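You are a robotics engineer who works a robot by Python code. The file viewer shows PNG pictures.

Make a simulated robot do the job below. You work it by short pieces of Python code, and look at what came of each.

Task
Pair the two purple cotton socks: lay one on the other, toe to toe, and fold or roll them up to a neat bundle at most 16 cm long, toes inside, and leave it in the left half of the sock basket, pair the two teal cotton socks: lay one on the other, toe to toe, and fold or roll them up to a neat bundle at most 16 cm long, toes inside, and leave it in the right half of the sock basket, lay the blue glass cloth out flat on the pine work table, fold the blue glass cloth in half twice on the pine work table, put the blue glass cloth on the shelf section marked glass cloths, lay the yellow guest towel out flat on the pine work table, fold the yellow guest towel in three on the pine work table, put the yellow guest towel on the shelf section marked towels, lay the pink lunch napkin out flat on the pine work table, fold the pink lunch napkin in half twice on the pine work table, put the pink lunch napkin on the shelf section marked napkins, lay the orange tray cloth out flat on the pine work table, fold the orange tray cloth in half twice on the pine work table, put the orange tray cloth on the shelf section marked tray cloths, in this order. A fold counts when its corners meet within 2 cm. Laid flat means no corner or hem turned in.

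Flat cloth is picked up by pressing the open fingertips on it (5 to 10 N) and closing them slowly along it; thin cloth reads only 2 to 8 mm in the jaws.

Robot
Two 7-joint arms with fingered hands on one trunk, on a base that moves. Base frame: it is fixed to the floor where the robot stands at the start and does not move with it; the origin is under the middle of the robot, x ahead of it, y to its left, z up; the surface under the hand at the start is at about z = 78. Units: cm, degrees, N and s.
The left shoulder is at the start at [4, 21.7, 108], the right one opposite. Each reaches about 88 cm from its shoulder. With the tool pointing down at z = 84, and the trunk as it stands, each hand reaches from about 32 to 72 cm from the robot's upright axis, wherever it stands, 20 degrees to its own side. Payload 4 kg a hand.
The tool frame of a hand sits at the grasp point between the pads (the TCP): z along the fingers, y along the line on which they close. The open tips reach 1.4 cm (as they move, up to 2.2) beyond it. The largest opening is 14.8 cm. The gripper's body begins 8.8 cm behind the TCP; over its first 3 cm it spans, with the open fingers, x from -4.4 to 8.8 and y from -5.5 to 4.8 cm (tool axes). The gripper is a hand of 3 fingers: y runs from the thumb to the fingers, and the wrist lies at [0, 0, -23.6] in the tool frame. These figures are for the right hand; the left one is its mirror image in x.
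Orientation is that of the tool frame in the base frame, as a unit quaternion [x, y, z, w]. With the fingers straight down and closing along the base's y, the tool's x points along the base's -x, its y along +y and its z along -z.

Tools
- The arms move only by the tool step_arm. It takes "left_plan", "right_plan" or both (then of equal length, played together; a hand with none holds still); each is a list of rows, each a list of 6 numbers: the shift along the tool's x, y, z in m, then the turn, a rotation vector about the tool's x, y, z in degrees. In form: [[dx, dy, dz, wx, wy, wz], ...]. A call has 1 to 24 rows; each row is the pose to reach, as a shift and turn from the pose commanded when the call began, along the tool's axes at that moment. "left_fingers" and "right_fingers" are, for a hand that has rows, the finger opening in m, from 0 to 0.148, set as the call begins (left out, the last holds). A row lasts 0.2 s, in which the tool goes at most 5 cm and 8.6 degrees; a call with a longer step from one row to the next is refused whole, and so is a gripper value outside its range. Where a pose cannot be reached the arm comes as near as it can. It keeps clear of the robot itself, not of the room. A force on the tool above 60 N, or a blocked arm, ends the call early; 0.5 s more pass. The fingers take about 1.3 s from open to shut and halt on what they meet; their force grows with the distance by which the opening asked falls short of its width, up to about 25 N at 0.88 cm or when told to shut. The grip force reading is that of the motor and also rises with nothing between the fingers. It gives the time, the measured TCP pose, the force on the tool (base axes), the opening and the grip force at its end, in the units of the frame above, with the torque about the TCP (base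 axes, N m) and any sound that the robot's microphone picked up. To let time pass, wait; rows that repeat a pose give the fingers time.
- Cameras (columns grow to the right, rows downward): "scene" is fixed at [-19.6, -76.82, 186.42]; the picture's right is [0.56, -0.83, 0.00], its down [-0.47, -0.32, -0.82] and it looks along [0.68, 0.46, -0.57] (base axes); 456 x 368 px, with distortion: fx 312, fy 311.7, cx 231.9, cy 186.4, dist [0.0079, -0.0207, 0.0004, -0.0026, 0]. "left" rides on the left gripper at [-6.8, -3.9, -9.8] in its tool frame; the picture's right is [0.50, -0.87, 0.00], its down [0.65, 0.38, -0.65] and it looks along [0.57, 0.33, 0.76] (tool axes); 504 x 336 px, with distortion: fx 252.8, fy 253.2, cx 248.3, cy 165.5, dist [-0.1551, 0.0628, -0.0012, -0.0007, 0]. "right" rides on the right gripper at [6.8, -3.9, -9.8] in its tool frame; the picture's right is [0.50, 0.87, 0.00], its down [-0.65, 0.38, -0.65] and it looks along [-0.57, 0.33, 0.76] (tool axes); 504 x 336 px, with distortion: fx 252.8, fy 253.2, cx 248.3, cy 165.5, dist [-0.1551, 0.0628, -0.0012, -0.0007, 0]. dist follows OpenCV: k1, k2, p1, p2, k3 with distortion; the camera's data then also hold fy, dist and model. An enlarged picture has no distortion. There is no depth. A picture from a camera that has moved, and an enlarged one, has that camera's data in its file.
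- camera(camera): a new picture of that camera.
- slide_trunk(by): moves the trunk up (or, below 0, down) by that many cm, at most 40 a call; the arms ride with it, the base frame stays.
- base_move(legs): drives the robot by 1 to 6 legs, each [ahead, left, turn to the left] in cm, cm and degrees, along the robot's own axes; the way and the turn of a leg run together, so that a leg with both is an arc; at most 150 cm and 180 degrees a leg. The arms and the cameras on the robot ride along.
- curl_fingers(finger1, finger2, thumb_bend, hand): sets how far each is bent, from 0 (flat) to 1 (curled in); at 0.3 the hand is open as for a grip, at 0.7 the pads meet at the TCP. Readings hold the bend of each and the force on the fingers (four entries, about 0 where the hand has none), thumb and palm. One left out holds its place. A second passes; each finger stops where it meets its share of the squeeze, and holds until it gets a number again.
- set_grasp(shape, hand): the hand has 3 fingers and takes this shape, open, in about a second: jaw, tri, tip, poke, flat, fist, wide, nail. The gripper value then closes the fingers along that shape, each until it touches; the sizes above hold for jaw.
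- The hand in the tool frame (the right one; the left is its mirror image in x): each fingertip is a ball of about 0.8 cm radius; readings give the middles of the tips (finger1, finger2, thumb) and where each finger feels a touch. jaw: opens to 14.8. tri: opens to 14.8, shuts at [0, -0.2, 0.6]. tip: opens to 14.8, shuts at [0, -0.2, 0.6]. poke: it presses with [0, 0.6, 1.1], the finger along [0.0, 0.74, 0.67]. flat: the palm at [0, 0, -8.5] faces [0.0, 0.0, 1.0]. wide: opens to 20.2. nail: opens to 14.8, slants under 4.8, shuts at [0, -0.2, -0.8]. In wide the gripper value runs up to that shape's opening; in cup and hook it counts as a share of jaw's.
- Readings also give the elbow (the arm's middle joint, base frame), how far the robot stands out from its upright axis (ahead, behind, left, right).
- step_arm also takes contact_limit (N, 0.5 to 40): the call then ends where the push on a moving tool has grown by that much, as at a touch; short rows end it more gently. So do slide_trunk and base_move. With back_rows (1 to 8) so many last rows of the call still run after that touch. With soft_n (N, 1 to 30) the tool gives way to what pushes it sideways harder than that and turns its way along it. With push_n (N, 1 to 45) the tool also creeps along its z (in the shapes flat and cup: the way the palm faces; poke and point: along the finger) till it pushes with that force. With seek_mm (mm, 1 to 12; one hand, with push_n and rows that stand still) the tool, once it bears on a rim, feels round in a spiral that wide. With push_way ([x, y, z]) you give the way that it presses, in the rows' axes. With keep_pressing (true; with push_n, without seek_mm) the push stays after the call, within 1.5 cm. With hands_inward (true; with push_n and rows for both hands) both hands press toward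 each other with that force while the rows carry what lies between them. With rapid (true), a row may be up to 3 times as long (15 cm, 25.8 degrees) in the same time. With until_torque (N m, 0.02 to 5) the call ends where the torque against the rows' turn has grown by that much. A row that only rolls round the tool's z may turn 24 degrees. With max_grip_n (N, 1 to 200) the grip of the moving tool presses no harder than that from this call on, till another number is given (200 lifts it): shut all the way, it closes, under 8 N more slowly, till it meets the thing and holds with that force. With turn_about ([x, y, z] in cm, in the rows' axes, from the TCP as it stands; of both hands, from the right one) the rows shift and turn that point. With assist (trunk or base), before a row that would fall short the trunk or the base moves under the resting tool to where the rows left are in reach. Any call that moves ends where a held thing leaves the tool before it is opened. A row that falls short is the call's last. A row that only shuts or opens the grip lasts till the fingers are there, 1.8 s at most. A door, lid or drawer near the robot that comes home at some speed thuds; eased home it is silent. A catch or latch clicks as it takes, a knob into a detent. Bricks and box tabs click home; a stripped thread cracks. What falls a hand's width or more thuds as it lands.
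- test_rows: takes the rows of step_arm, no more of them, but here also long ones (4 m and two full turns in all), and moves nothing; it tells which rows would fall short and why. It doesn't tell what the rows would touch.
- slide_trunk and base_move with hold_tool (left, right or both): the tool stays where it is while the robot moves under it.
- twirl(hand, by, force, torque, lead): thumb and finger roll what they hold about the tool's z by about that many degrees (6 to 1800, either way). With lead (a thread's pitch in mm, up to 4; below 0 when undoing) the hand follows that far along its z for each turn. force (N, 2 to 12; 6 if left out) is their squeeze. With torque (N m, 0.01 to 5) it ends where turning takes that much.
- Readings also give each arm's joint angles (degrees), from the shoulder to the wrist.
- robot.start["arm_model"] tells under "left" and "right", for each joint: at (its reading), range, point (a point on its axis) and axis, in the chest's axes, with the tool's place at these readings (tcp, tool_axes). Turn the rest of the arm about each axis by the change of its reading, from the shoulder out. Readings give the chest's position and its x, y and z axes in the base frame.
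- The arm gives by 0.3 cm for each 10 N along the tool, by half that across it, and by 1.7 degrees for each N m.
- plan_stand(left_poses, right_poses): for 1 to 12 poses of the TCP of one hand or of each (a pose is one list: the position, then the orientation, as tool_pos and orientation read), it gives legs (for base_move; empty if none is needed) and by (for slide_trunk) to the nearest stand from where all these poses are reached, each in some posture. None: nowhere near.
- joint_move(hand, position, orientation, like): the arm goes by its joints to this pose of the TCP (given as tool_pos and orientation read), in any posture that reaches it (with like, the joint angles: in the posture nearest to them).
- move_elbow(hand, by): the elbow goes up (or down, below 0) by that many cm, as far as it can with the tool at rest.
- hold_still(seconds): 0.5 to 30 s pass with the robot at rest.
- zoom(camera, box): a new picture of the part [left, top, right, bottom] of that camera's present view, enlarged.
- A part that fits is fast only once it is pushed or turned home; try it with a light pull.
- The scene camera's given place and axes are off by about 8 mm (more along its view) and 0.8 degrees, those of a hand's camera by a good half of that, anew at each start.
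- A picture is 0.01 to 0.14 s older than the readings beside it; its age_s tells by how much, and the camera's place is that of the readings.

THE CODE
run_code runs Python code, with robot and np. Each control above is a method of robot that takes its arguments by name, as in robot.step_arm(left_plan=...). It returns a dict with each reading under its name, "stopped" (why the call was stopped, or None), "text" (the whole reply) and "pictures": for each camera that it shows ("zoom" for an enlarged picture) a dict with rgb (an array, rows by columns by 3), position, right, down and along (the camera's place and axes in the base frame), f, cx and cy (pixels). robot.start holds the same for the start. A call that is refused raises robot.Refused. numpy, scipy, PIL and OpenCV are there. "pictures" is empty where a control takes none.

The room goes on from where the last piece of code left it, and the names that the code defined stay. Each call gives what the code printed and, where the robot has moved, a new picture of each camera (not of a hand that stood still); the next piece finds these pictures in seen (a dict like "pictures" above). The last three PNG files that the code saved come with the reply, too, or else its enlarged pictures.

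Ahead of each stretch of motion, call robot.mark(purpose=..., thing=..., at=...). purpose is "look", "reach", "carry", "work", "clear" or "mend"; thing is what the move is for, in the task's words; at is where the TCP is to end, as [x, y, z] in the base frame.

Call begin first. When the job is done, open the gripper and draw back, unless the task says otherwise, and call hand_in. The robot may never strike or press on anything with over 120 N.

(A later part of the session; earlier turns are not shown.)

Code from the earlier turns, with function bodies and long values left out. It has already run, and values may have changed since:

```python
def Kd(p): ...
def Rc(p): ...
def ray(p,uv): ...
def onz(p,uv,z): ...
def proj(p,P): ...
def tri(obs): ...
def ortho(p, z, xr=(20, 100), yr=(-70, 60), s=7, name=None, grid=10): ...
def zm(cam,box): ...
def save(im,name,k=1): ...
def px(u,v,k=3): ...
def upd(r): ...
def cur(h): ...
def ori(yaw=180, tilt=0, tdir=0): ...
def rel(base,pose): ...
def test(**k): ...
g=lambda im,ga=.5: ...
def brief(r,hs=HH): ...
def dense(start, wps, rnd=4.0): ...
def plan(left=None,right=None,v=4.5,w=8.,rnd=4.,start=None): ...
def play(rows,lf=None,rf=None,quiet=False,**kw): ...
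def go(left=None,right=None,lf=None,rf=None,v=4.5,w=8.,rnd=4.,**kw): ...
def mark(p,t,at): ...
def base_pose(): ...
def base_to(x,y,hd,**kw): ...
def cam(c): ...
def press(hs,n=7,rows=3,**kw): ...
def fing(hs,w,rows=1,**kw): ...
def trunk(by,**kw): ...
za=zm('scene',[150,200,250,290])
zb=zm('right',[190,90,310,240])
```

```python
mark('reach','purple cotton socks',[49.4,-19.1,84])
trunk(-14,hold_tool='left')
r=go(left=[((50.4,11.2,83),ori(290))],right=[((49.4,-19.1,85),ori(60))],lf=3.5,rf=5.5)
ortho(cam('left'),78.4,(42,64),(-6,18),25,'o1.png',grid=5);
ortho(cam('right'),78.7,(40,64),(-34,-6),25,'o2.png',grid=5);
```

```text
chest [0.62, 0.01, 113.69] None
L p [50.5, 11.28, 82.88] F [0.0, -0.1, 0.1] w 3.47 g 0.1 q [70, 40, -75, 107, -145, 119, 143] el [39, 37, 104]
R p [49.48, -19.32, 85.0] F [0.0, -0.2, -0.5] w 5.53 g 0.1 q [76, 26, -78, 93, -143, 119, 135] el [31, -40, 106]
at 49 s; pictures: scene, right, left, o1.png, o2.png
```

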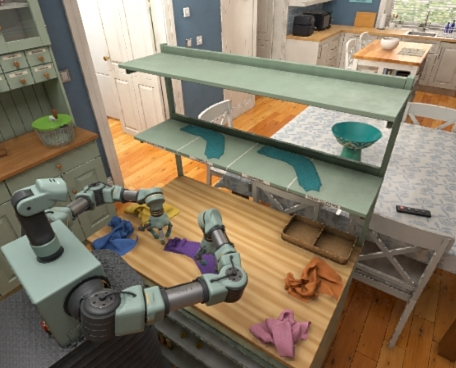

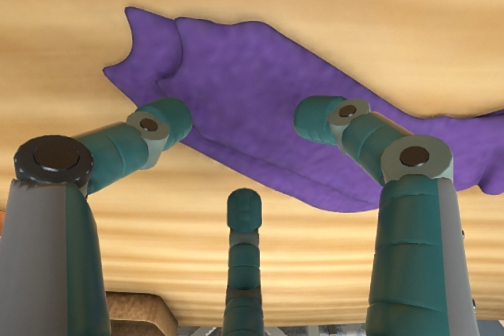

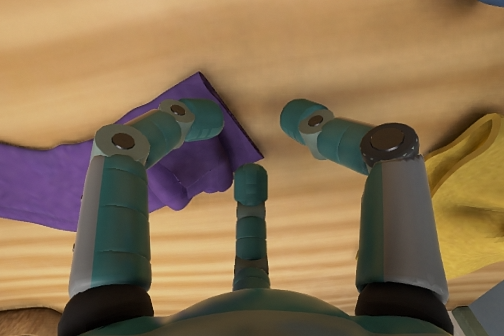

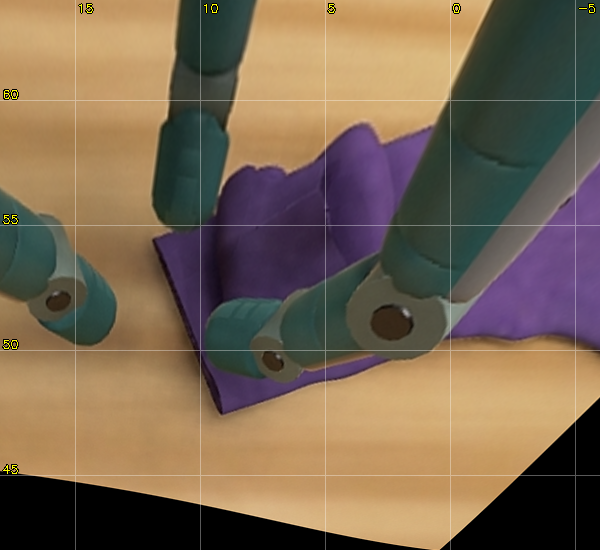

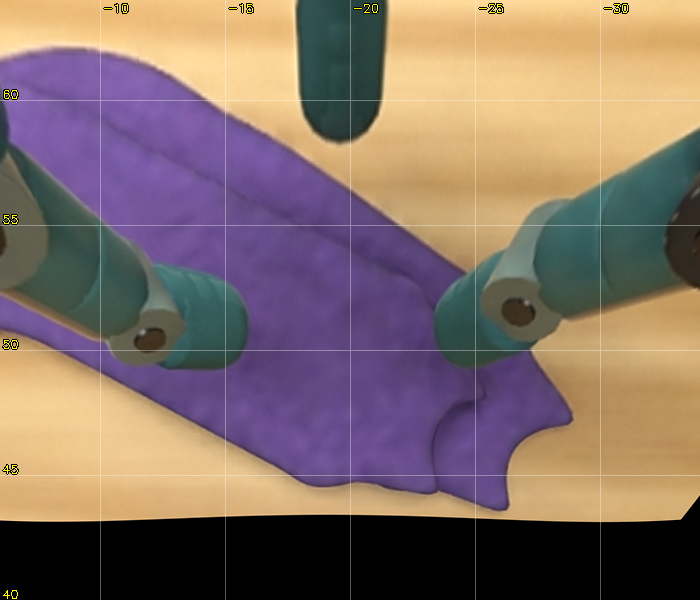

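```python
mark('work','purple cotton socks',[48.3,-22.7,79.9])
go(left=[((50.85,10.9,80.1),ori(290))],right=[((49,-19.4,80.5),ori(60))],v=2.5)
press('left',6,rows=4,keep_pressing=True)
press('right',2,rows=4)
p,R=cur('right')
rows={'right':[(p+np.array([-.7,-3.3,0])*t,R) for t in (.15,.35,.6,.85,1)]}
r=play(rows,push_n=2); brief(r,['left'])
ortho(cam('right'),78.7,(40,64),(-34,-6),25,'o2.png',grid=5);
```

```text
L p [50.9, 10.92, 80.18] F [-0.6, -0.2, -0.1] w 3.47 g 0.2 q [67, 39, -75, 104, -146, 116, 144] el [39, 36, 102]
R p [48.99, -19.23, 80.44] F [-0.6, -0.4, 0.4] w 5.53 g 0.0 q [71, 26, -78, 92, -145, 115, 137] el [30, -40, 103]
L p [50.81, 10.83, 79.57] F [-0.8, 0.4, 6.6] w 3.54 g 0.1 q [66, 39, -75, 104, -146, 115, 144] el [39, 37, 102]
R p [48.97, -19.26, 80.05] F [0.0, 0.2, -0.4] w 5.53 g 0.1 q [71, 26, -78, 92, -145, 114, 137] el [30, -40, 103]
R p [48.31, -22.53, 79.75] F [0.2, 1.4, 2.3] w 5.53 g 0.1 q [70, 30, -78, 94, -145, 113, 135] el [28, -43, 103]
L p [50.97, 10.88, 79.68] F [-0.5, -0.4, 7.8] w 3.31 g 0.0 q [66, 39, -75, 104, -146, 115, 144] el [39, 36, 102]
at 55 s; pictures: scene, right, left, o2.png
```

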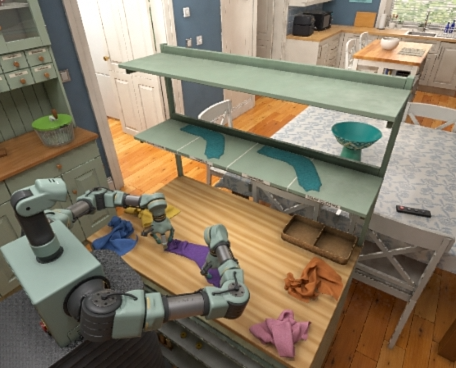

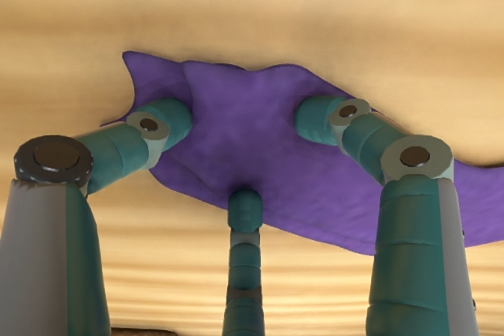

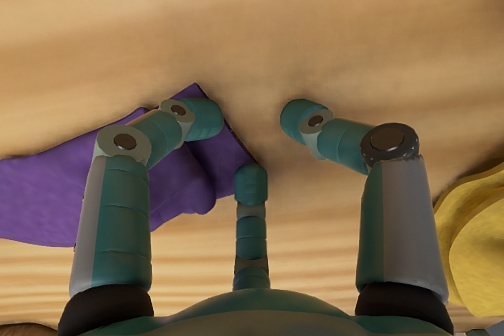

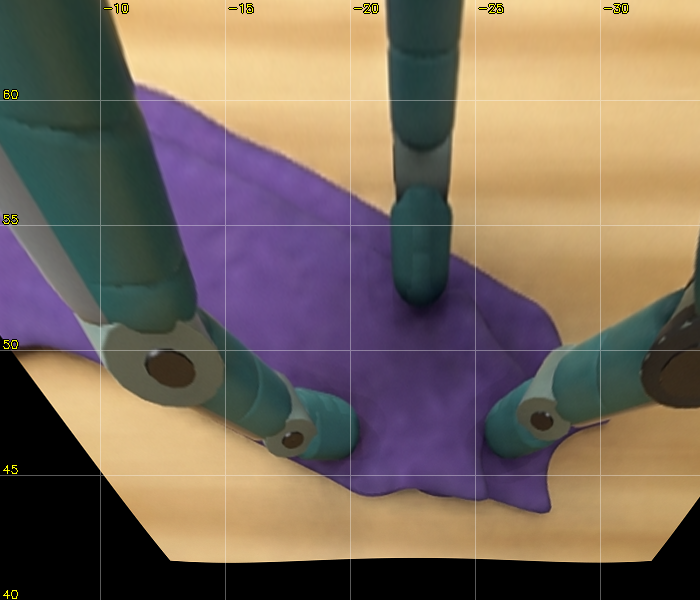

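```python
p,R=cur('right')
rows={'right':[(p+np.array([0,-2.2,0])*t,R) for t in (.2,.5,.8,1)]}
r=play(rows,push_n=1.5); brief(r,['left'])
ortho(cam('right'),78.6,(40,64),(-34,-6),25,'o2.png',grid=5);
za=zm('scene',[150,200,250,290]); 
save(g(za['rgb'],.7),'a.png',1.5)
```

```text
R p [48.48, -24.69, 79.82] F [0.2, 1.2, 0.9] w 5.53 g 0.1 q [70, 33, -77, 94, -144, 113, 132] el [28, -44, 104]
L p [50.86, 10.81, 79.69] F [0.3, -0.5, 6.5] w 3.48 g 0.1 q [66, 39, -75, 104, -146, 115, 144] el [39, 36, 102]
at 56 s; pictures: scene, right, o2.png, a.png
```

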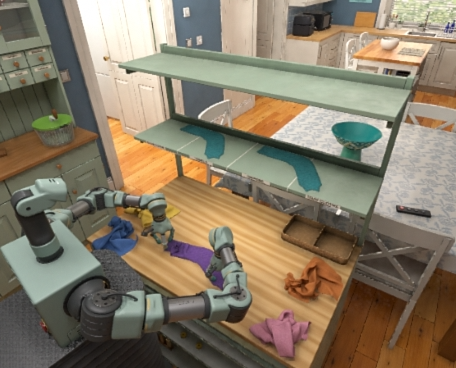

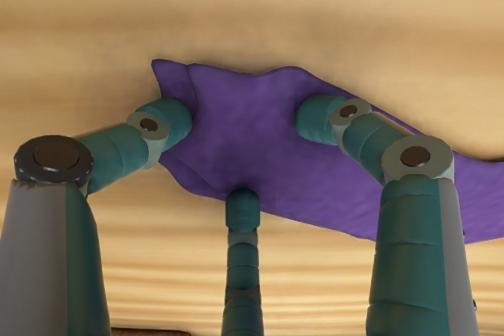

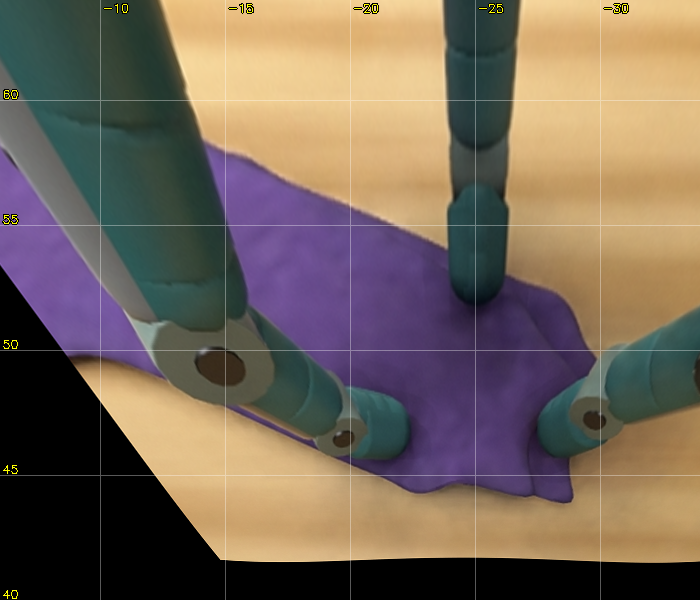

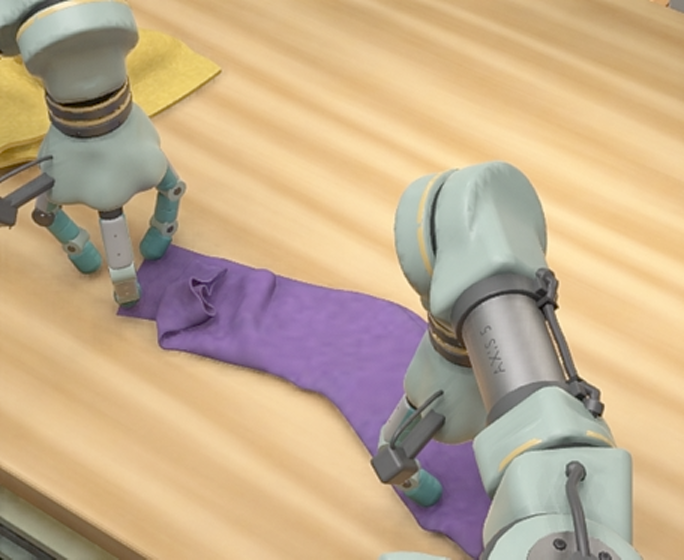

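```python
def curl(h,**k):
    r=upd(robot.curl_fingers(hand=h,**k)); print(h,'bend',r[h+'_bend'],'tips',r[h+'_fingertips'],'w',r[h+'_gripper_width'],'g',r[h+'_finger_force'],'ff',r[h+'_finger forces'],'F',r[h+'_wrist_force'],r.get('stopped')); return r
mark('reach','purple cotton socks',[56.3,-13,84])
pl,Rl=cur('left'); pr,Rr=cur('right')
go(left=[(pl+[0,1,3],Rl),((46,20,92),ori(250))],right=[(pr+[0,0,3],Rr),((56,-13,85),ori(52))],rnd=2)
curl('right',finger2=.2)
ortho(cam('right'),78.6,(42,68),(-30,4),25,'o2.png',grid=5);
ortho(cam('left'),78.6,(40,68),(-32,16),18,'o1.png',grid=5);
```

```text
L p [46.01, 20.14, 91.72] F [0.4, -0.2, -0.1] w 3.37 g 0.0 q [84, 57, -78, 121, -131, 120, 102] el [35, 45, 112]
R p [55.8, -13.06, 84.92] F [-0.5, 0.2, 0.4] w 5.55 g 0.0 q [78, 11, -78, 72, -144, 118, 137] el [35, -32, 107]
right bend [0.55, 0.27, 0.55] tips [[3.01, 1.75, 0.65], [-7.56, 4.33, 0.36], [0.02, -3.51, 0.64]] w 4.65 g 0.1 ff [0.0, 0.0, 0.0, 0.1, 0.1, 0.0] F [-0.6, -0.1, 0.6] None
at 60 s; pictures: scene, right, left, o2.png, o1.png
```

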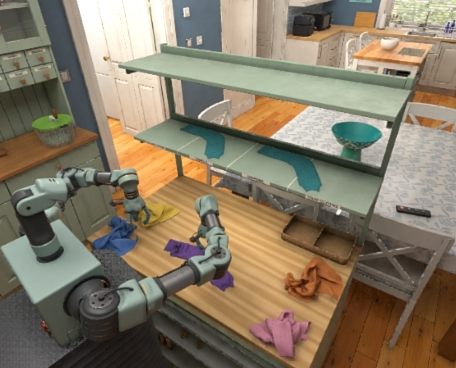

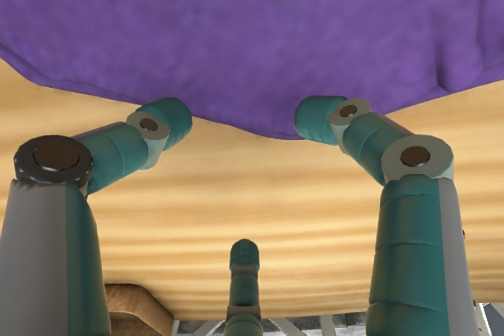

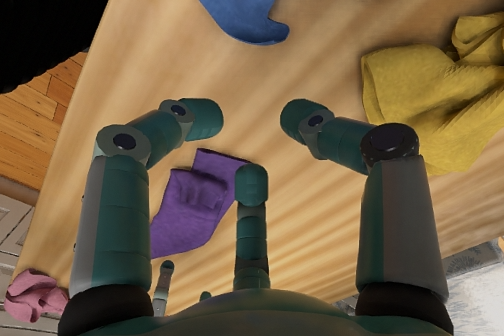

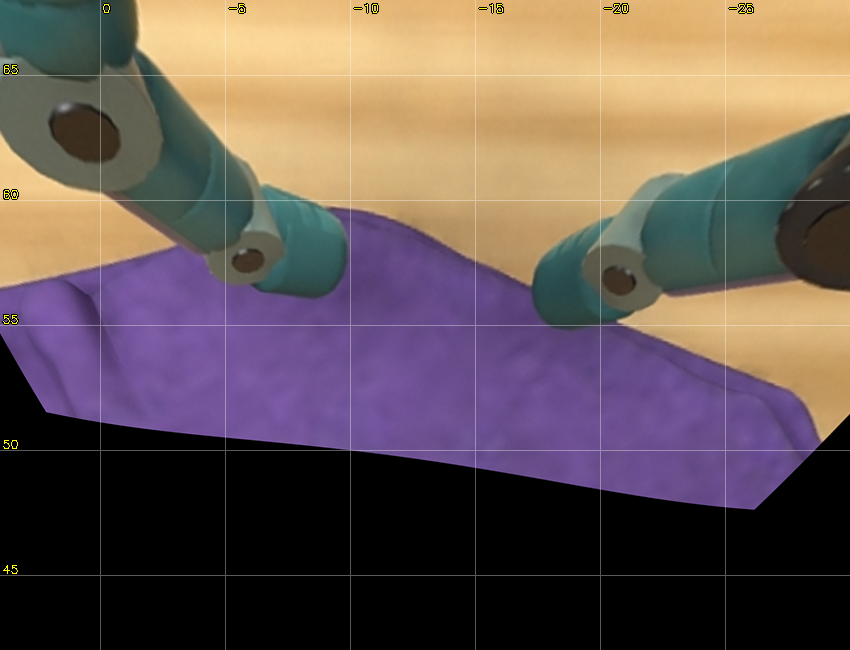

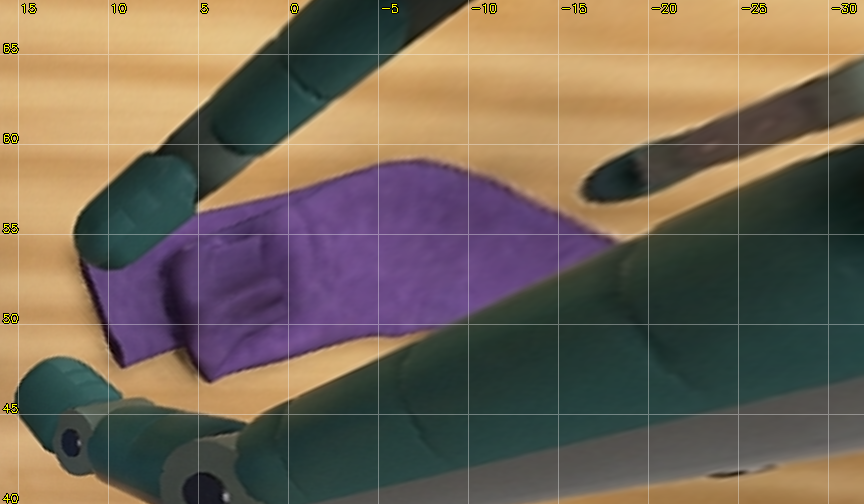

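```python
mark('work','purple cotton socks',[55.4,-13,79.6])
go(right=[((55.4,-13,80.1),ori(52))],v=2.5)
r=press('right',8,rows=5,max_grip_n=15)
print(r['right_bend'])
p1=cam('right')
curl('right',finger1=.75,thumb_bend=.75)
save(np.hstack([p1['rgb'],cam('right')['rgb']]),'l.png',1.5)
```

```text
R p [55.57, -13.05, 80.06] F [0.3, -0.2, 0.7] w 4.65 g 0.1 q [73, 11, -78, 70, -146, 112, 139] el [34, -31, 104]
R p [55.6, -12.94, 79.64] F [-0.9, -0.6, 9.4] w 4.64 g 0.2 q [73, 11, -78, 70, -146, 112, 138] el [34, -32, 104]
[0.55, 0.2, 0.55]
right bend [0.66, 0.2, 0.69] tips [[1.42, 0.87, 0.59], [-8.07, 4.71, -0.01], [0.01, -0.63, 0.36]] w 0.54 g 0.0 ff [0.0, 0.0, 0.0, 0.0, 0.1, 0.0] F [-1.6, 0.8, 7.3] None
at 64 s; pictures: scene, right, l.png
```

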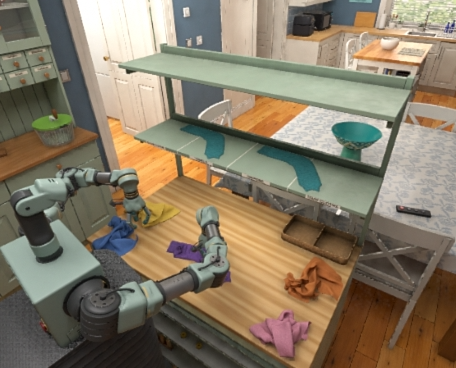

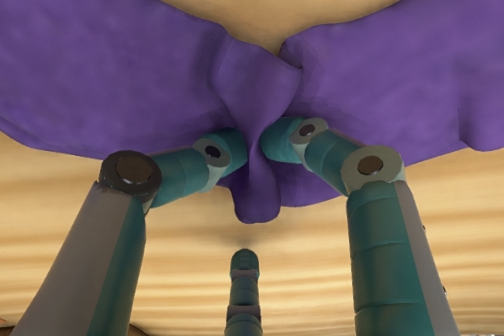

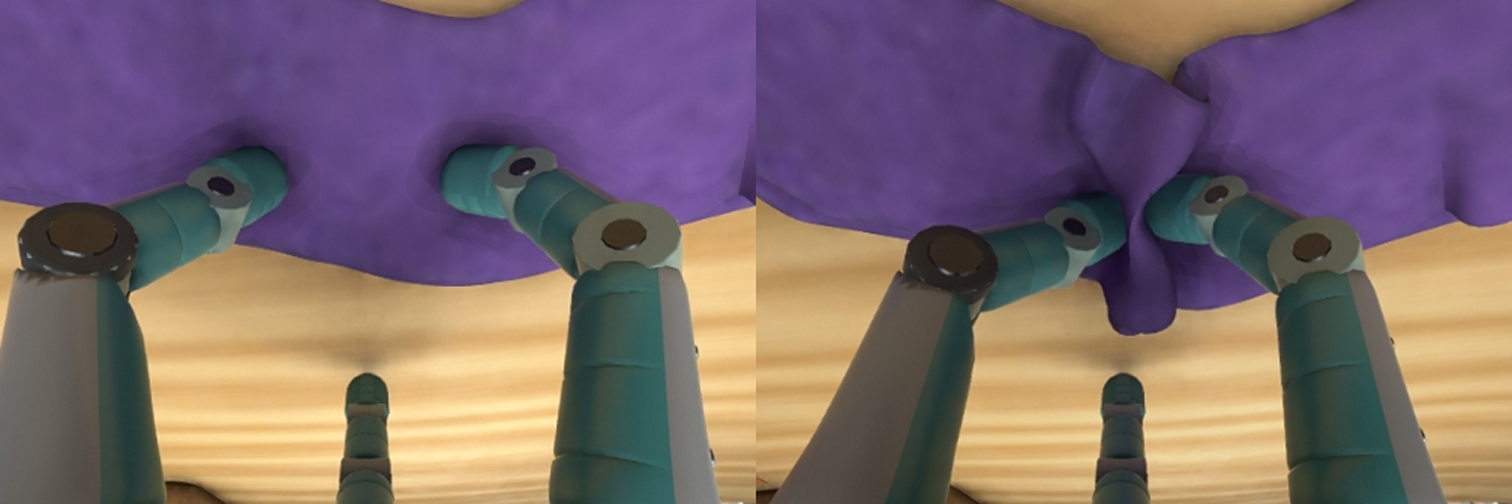

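```python
mark('work','purple cotton socks',[54,1,99])
p,R=cur('right')
rows={'right':[(p+[0,0,dz],R) for dz in (.2,.5,1,2)]+[(p+[0,.7,4],R),(p+[0,2,6],R)]}
r=play(rows); print(r['right_bend'],r['right_fingertips'])
za=zm('scene',[150,200,250,290]); 
save(g(za['rgb'],.7),'a.png',1.5)
save(g(zm('left',[120,120,300,320])['rgb'],.7),'b.png',1.5)
```

```text
R p [55.46, -10.92, 85.16] F [0.3, 0.3, 0.0] w 0.46 g 0.0 q [78, 9, -78, 72, -144, 117, 140] el [35, -31, 107]
[0.66, 0.2, 0.71] [[1.32, 0.98, 0.68], [-8.07, 4.71, -0.01], [-0.06, -0.5, 0.36]]
at 66 s; pictures: scene, right, a.png, b.png
```

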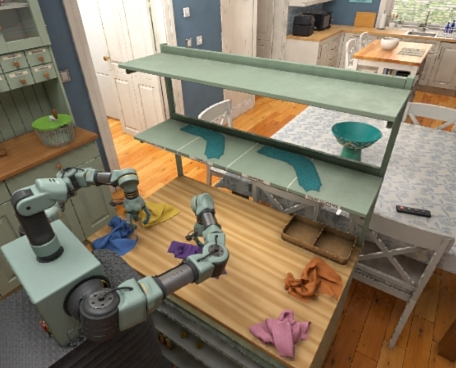

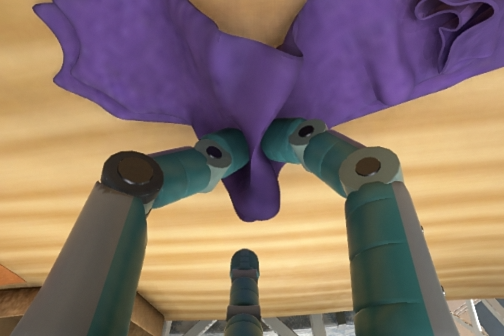

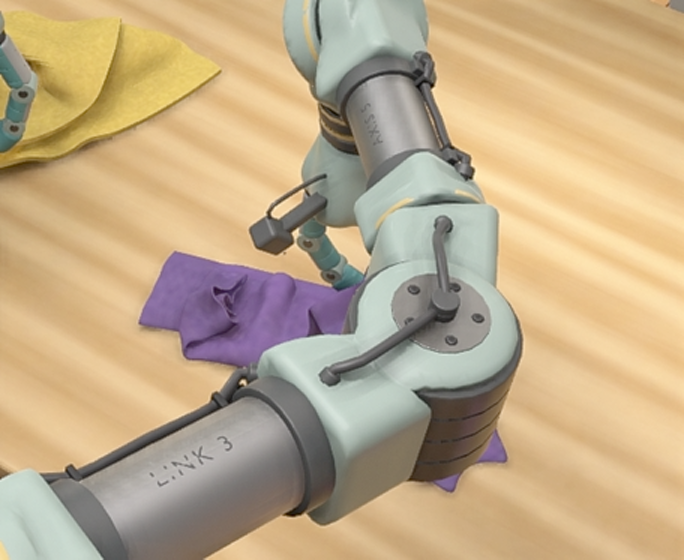

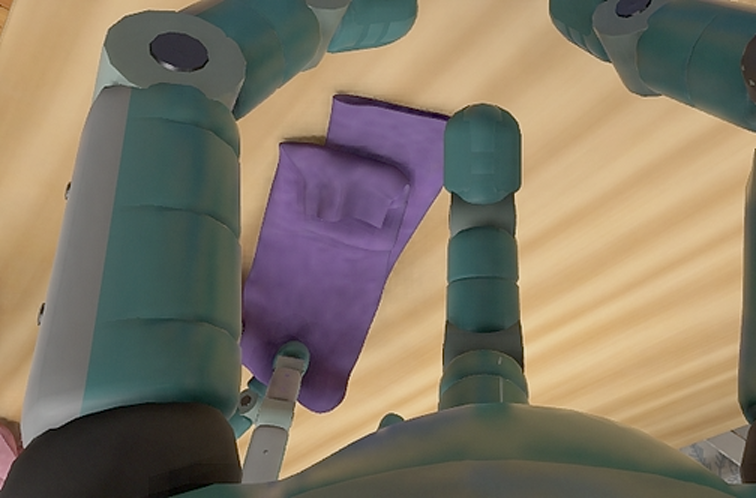

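```python
ortho(cam('right'),78.4,(40,68),(-34,14),18,'o2.png',grid=5);
ortho(zm('scene',[150,200,250,290]),78.4,(40,68),(-34,14),18,'o1.png',grid=5);
save(g(cam('right')['rgb'],.7),'b.png',2)
```

```text
at 66 s; pictures: o2.png, o1.png, b.png
```

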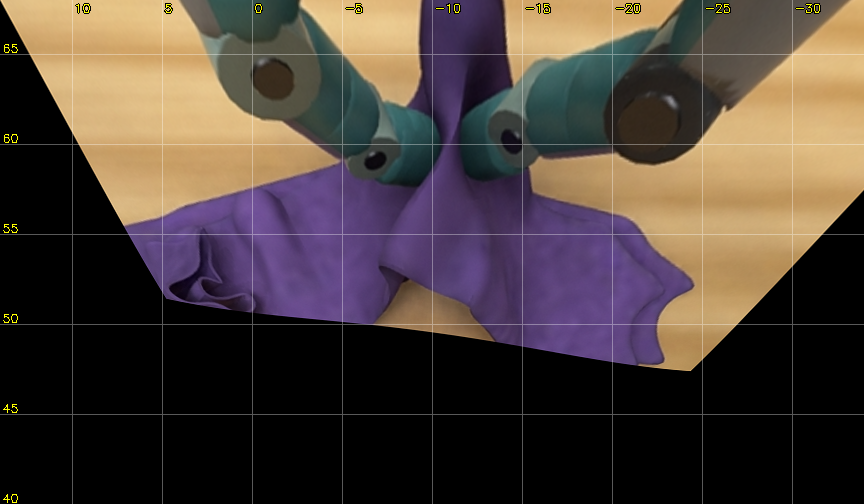

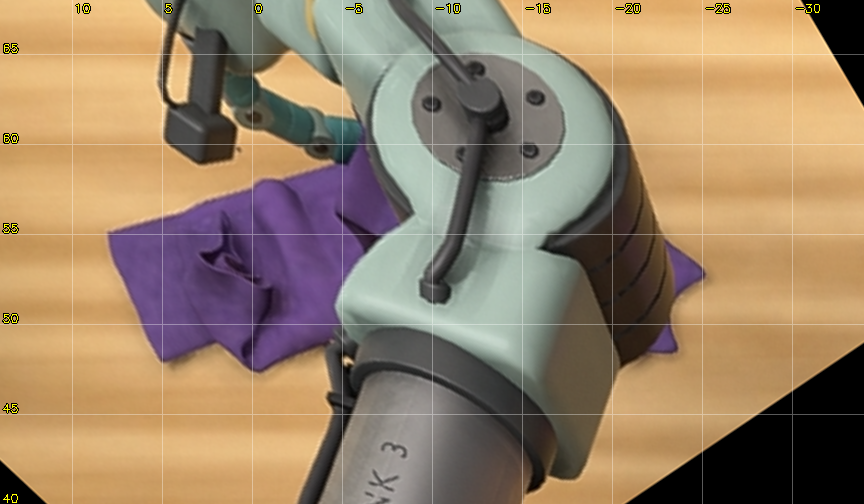

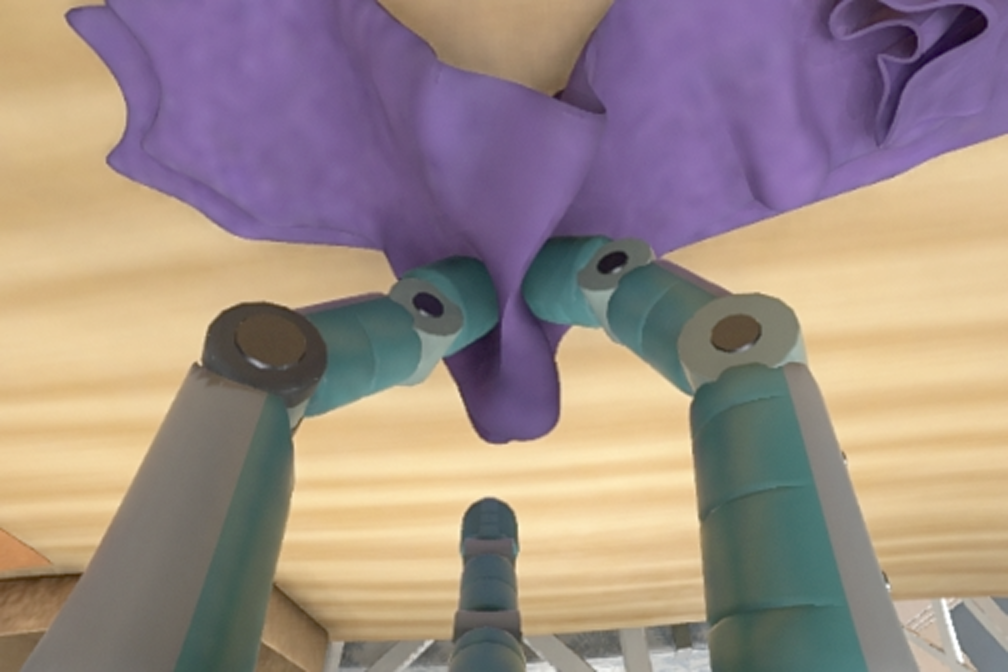

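```python
r=go(right=[((54,0,97),ori(58))],v=3)
za=zm('scene',[150,180,250,280]); 
save(g(za['rgb'],.7),'a.png',1.5)
save(g(zm('left',[120,120,300,320])['rgb'],.7),'b.png',1.5)
```

```text
R p [53.97, -0.08, 97.16] F [0.0, 0.5, 0.3] w 0.46 g 0.0 q [92, -5, -78, 64, -138, 126, 136] el [37, -22, 116]
at 68 s; pictures: scene, right, a.png, b.png
```

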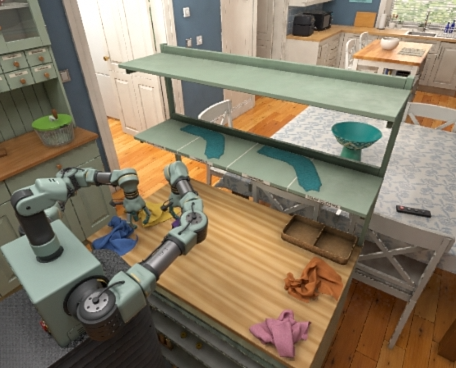

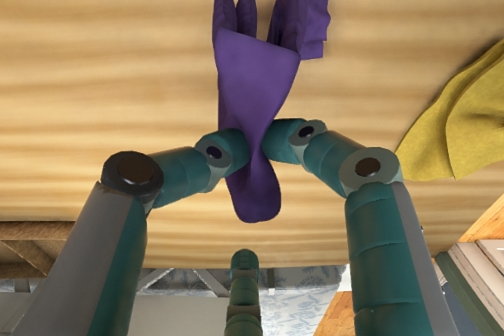

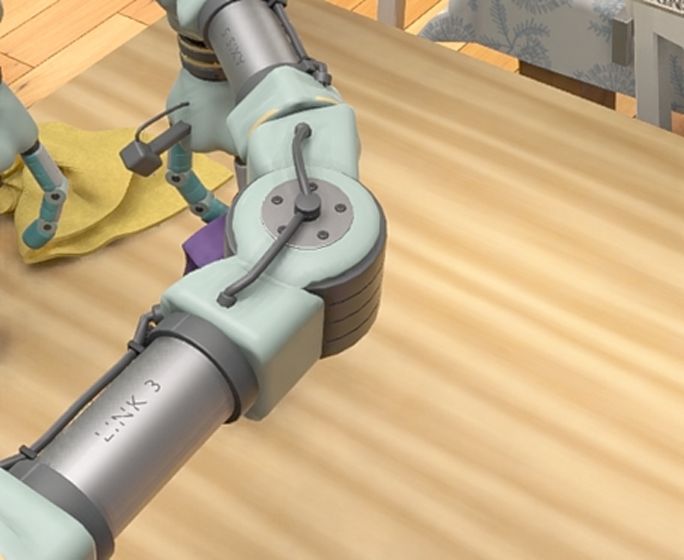

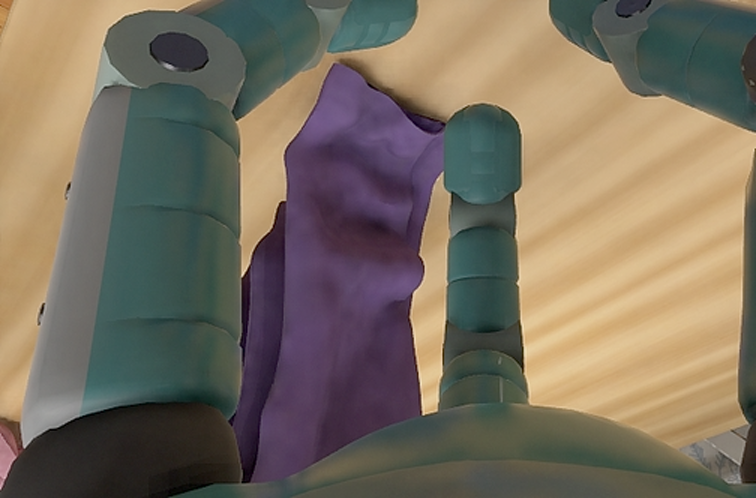

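```python
mark('work','purple cotton socks',[54,-23,81.3])
r=go(right=[((54,-4.5,94.5),ori(58,5,90)),((54,-23,81.3),ori(58,22,90))],v=2.5,rnd=3)
za=zm('scene',[160,210,260,300]); 
save(g(za['rgb'],.7),'a.png',1.5)
save(g(cam('right')['rgb'],.7),'b.png',2)
save(g(zm('left',[120,150,280,320])['rgb'],.7),'c.png',1.5)
```

```text
R p [54.12, -22.87, 81.29] F [-0.2, 0.2, -0.1] w 0.46 g 0.1 q [65, 29, -62, 74, -129, 104, 117] el [28, -42, 101]
at 72 s; pictures: scene, right, a.png, b.png, c.png
```

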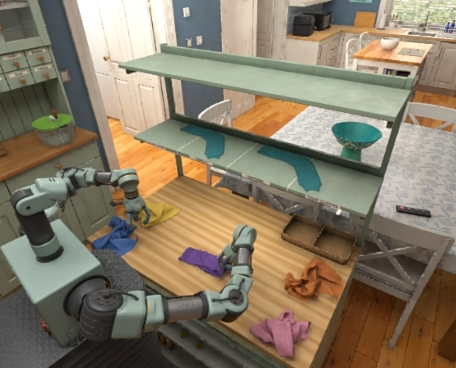

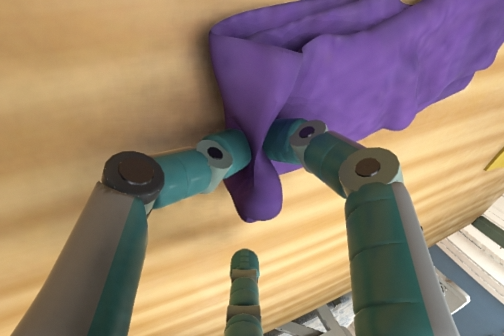

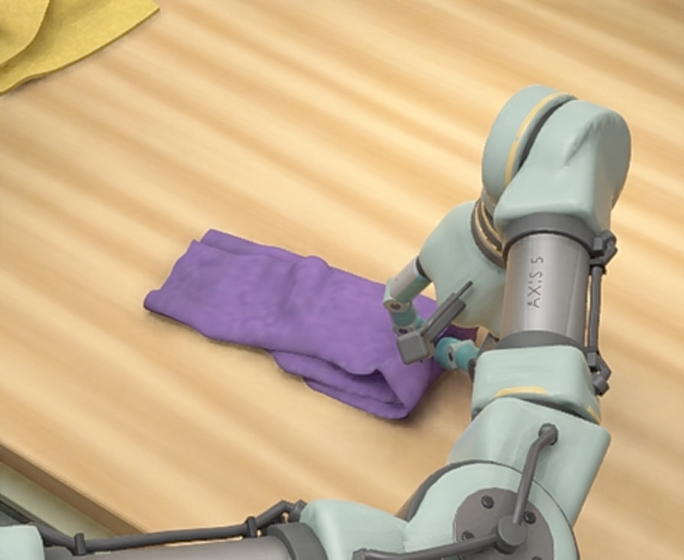

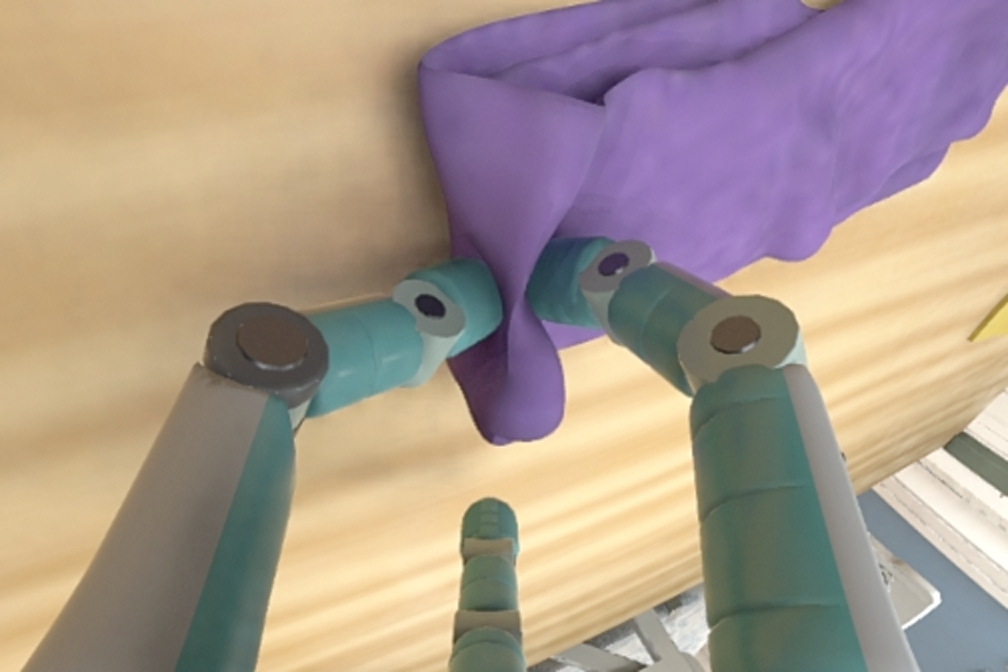

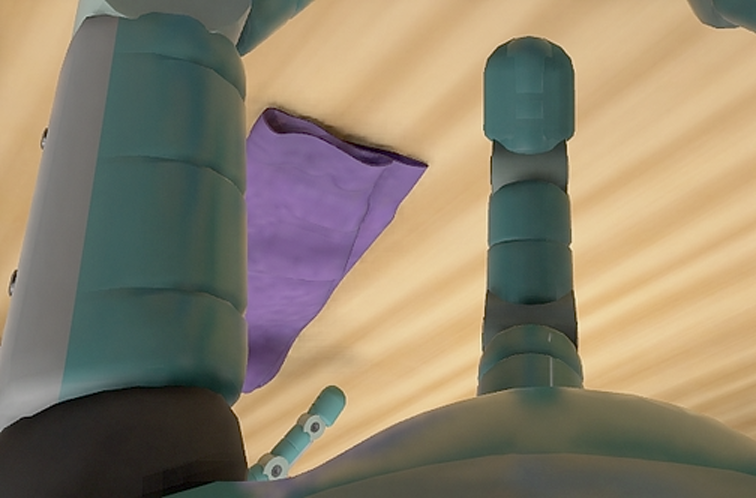

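```python
mark('clear','purple cotton socks',[54.5,-13,88])
curl('right',finger1=.6,thumb_bend=.6)
mark('reach','purple cotton socks',[55,-13,88])
r=go(right=[((54,-24,85),ori(58,18,90)),((55,-13,88),ori(60))],rnd=3)
curl('right',finger1=.52,thumb_bend=.52)
za=zm('scene',[160,210,260,300]); 
save(g(za['rgb'],.7),'a.png',1.5)
ortho(cam('right'),78.9,(42,66),(-30,4),25,'o2.png',grid=5);
```

```text
right bend [0.6, 0.2, 0.6] tips [[2.29, 1.28, 0.62], [-8.07, 4.71, -0.01], [0.02, -2.56, 0.56]] w 3.01 g 0.2 ff [0.1, 0.0, 0.0, 0.0, 0.0, 0.1] F [0.7, -0.5, -0.3] None
R p [55.05, -13.12, 87.96] F [-1.1, -0.5, -0.5] w 3.08 g 0.0 q [81, 12, -79, 75, -141, 119, 131] el [35, -33, 109]
right bend [0.53, 0.2, 0.52] tips [[3.52, 1.93, 0.62], [-8.07, 4.71, -0.01], [-0.01, -4.14, 0.59]] w 5.53 g 0.2 ff [0.1, 0.1, 0.0, 0.0, 0.1, 0.0] F [-0.2, -1.3, 0.2] None
at 76 s; pictures: scene, right, a.png, o2.png
```

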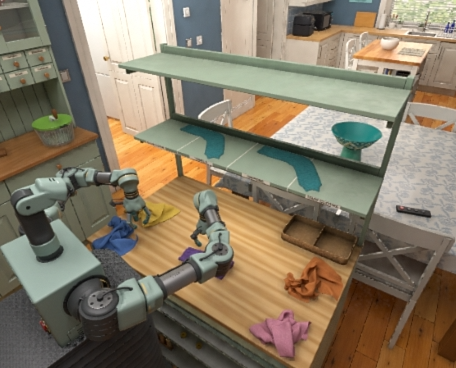

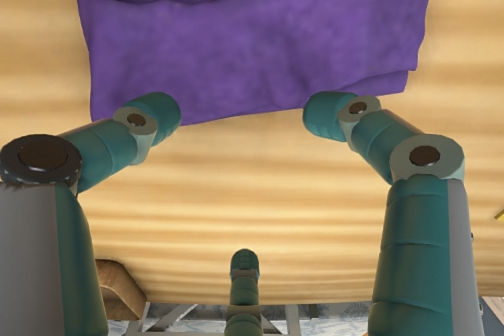

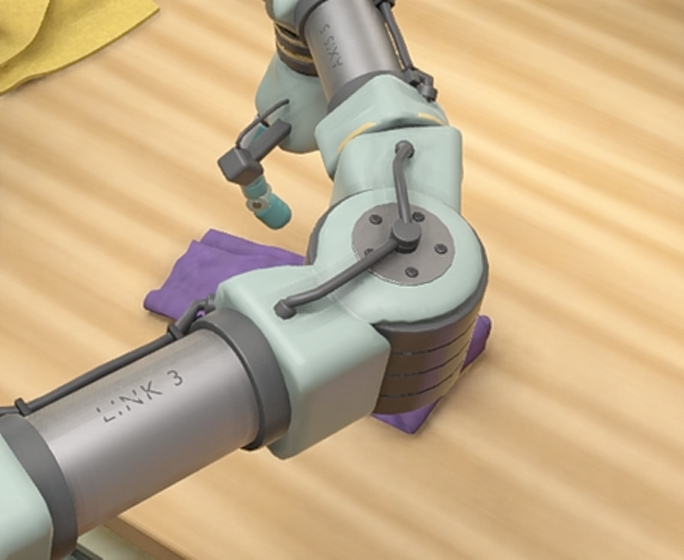

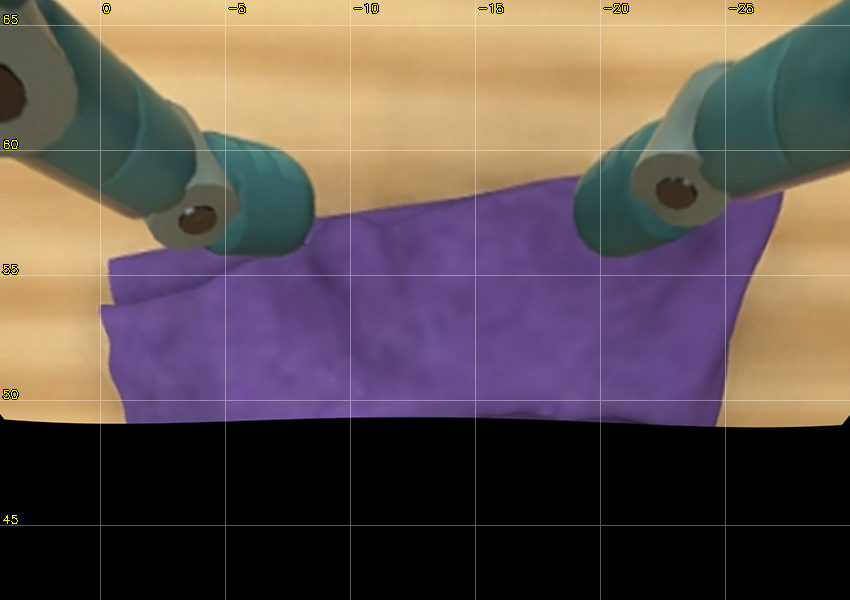

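```python
mark('work','purple cotton socks',[54.5,-13,79.8])
go(right=[((54.5,-13,80.4),ori(66))],v=2.5)
r=press('right',9,rows=6)
p1=cam('right')
curl('right',finger1=.75,thumb_bend=.75)
p2=cam('right')
p,R=cur('right')
rows={'right':[(p+[0,0,dz],R) for dz in (.2,.5,1,2,4,6.5,9,11.5,14,16,17)]}
r=play(rows); print(r['right_bend'],r['right_fingertips'])
save(np.hstack([p1['rgb'],p2['rgb']]),'l.png',1.5)
save(g(zm('left',[120,150,280,336])['rgb'],.7),'c.png',1.5)
za=zm('scene',[160,190,260,290]); 
save(g(za['rgb'],.7),'a.png',1.5)
```

```text
R p [54.37, -12.92, 80.42] F [-0.4, -0.2, -0.3] w 5.6 g 0.1 q [74, 12, -80, 74, -143, 111, 128] el [34, -32, 105]
R p [54.49, -12.79, 80.0] F [0.9, -0.2, 8.8] w 5.56 g 0.1 q [74, 12, -81, 73, -143, 111, 128] el [34, -32, 105]
right bend [0.64, 0.2, 0.66] tips [[1.46, 0.96, 0.54], [-8.07, 4.71, -0.01], [0.11, -1.26, 0.49]] w 1.29 g 0.1 ff [0.0, 0.1, 0.1, 0.0, 0.0, 0.1] F [-0.8, -2.7, 8.3] None
R p [54.63, -12.97, 96.42] F [-0.3, 0.1, -1.0] w 0.87 g 0.0 q [92, 13, -80, 75, -135, 125, 123] el [35, -33, 115]
[0.64, 0.2, 0.7] [[1.31, 1.47, 0.56], [-8.07, 4.71, -0.01], [0.03, -0.57, 0.43]]
at 85 s; pictures: scene, right, l.png, c.png, a.png
```

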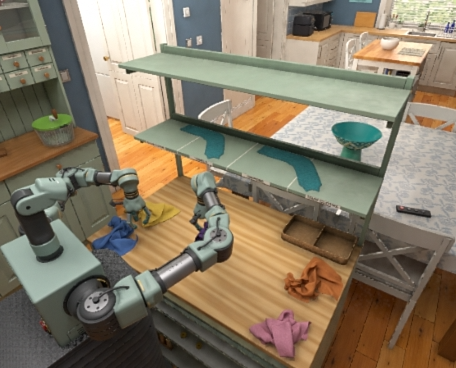

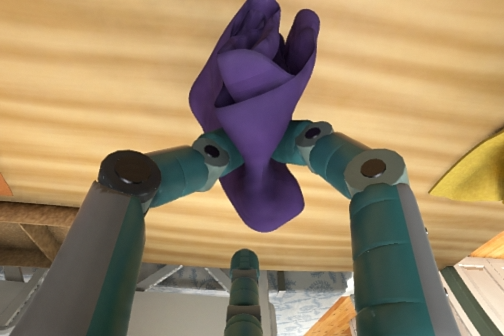

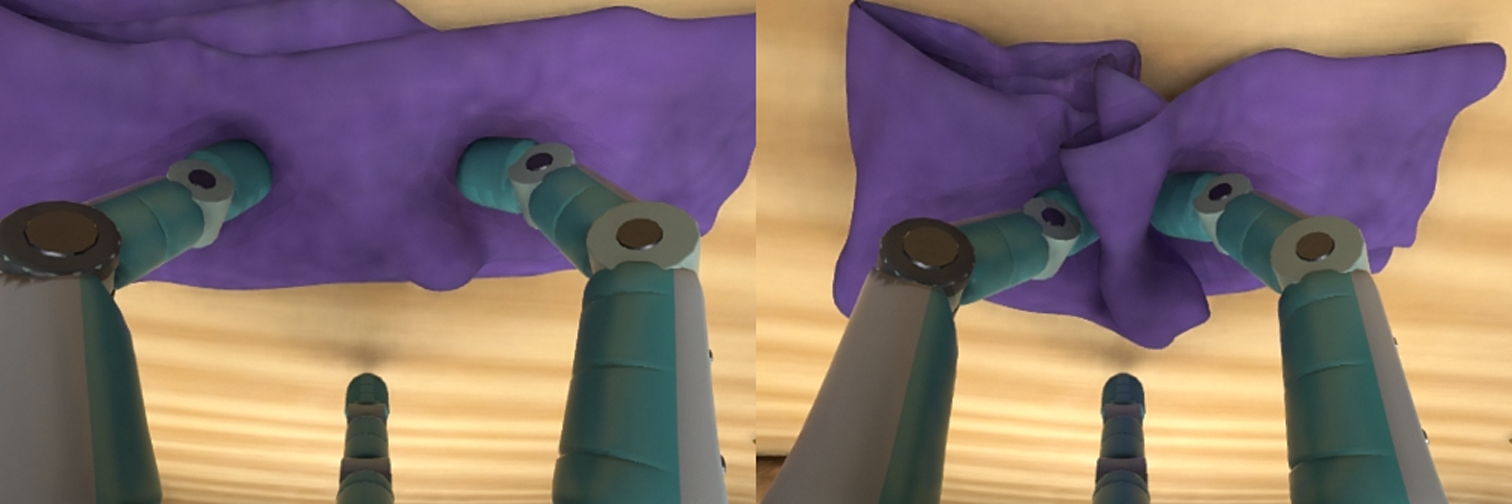

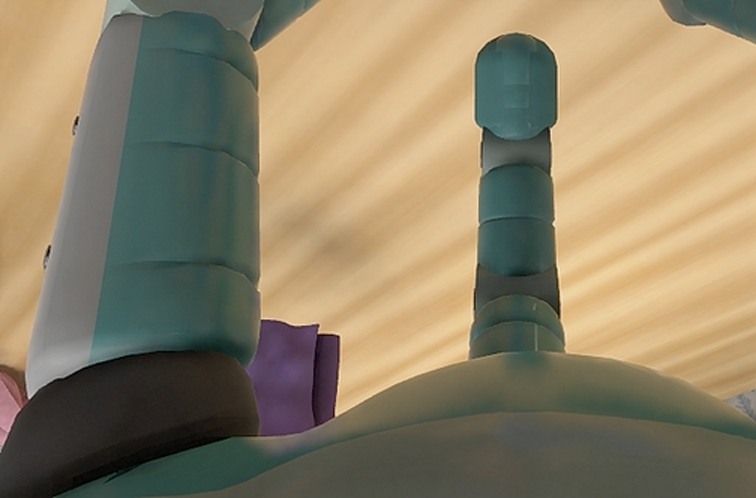

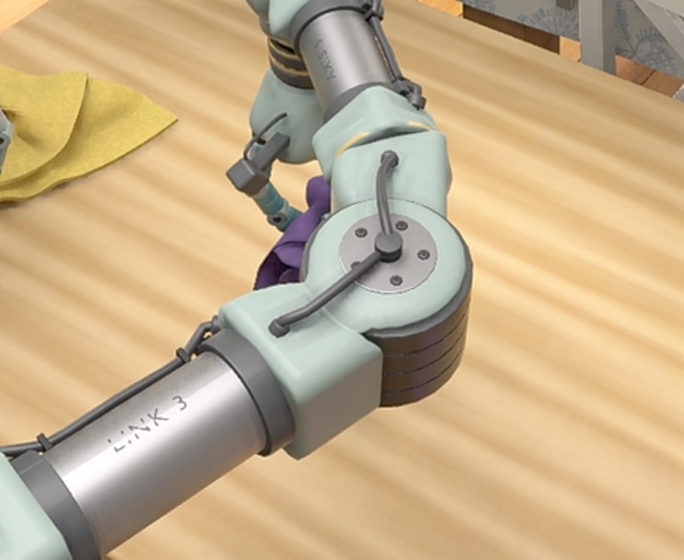

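```python
zk=zm('scene',[272,205,368,275]); save(g(zk['rgb'],.7),'a.png',2)
save(g(zm('right',[150,0,360,240])['rgb'],.6),'b.png',1.5)
zk2=zm('right',[0,190,120,300]); save(g(zk2['rgb'],.6),'c.png',1.5)
```

```text
at 85 s; pictures: a.png, b.png, c.png
```

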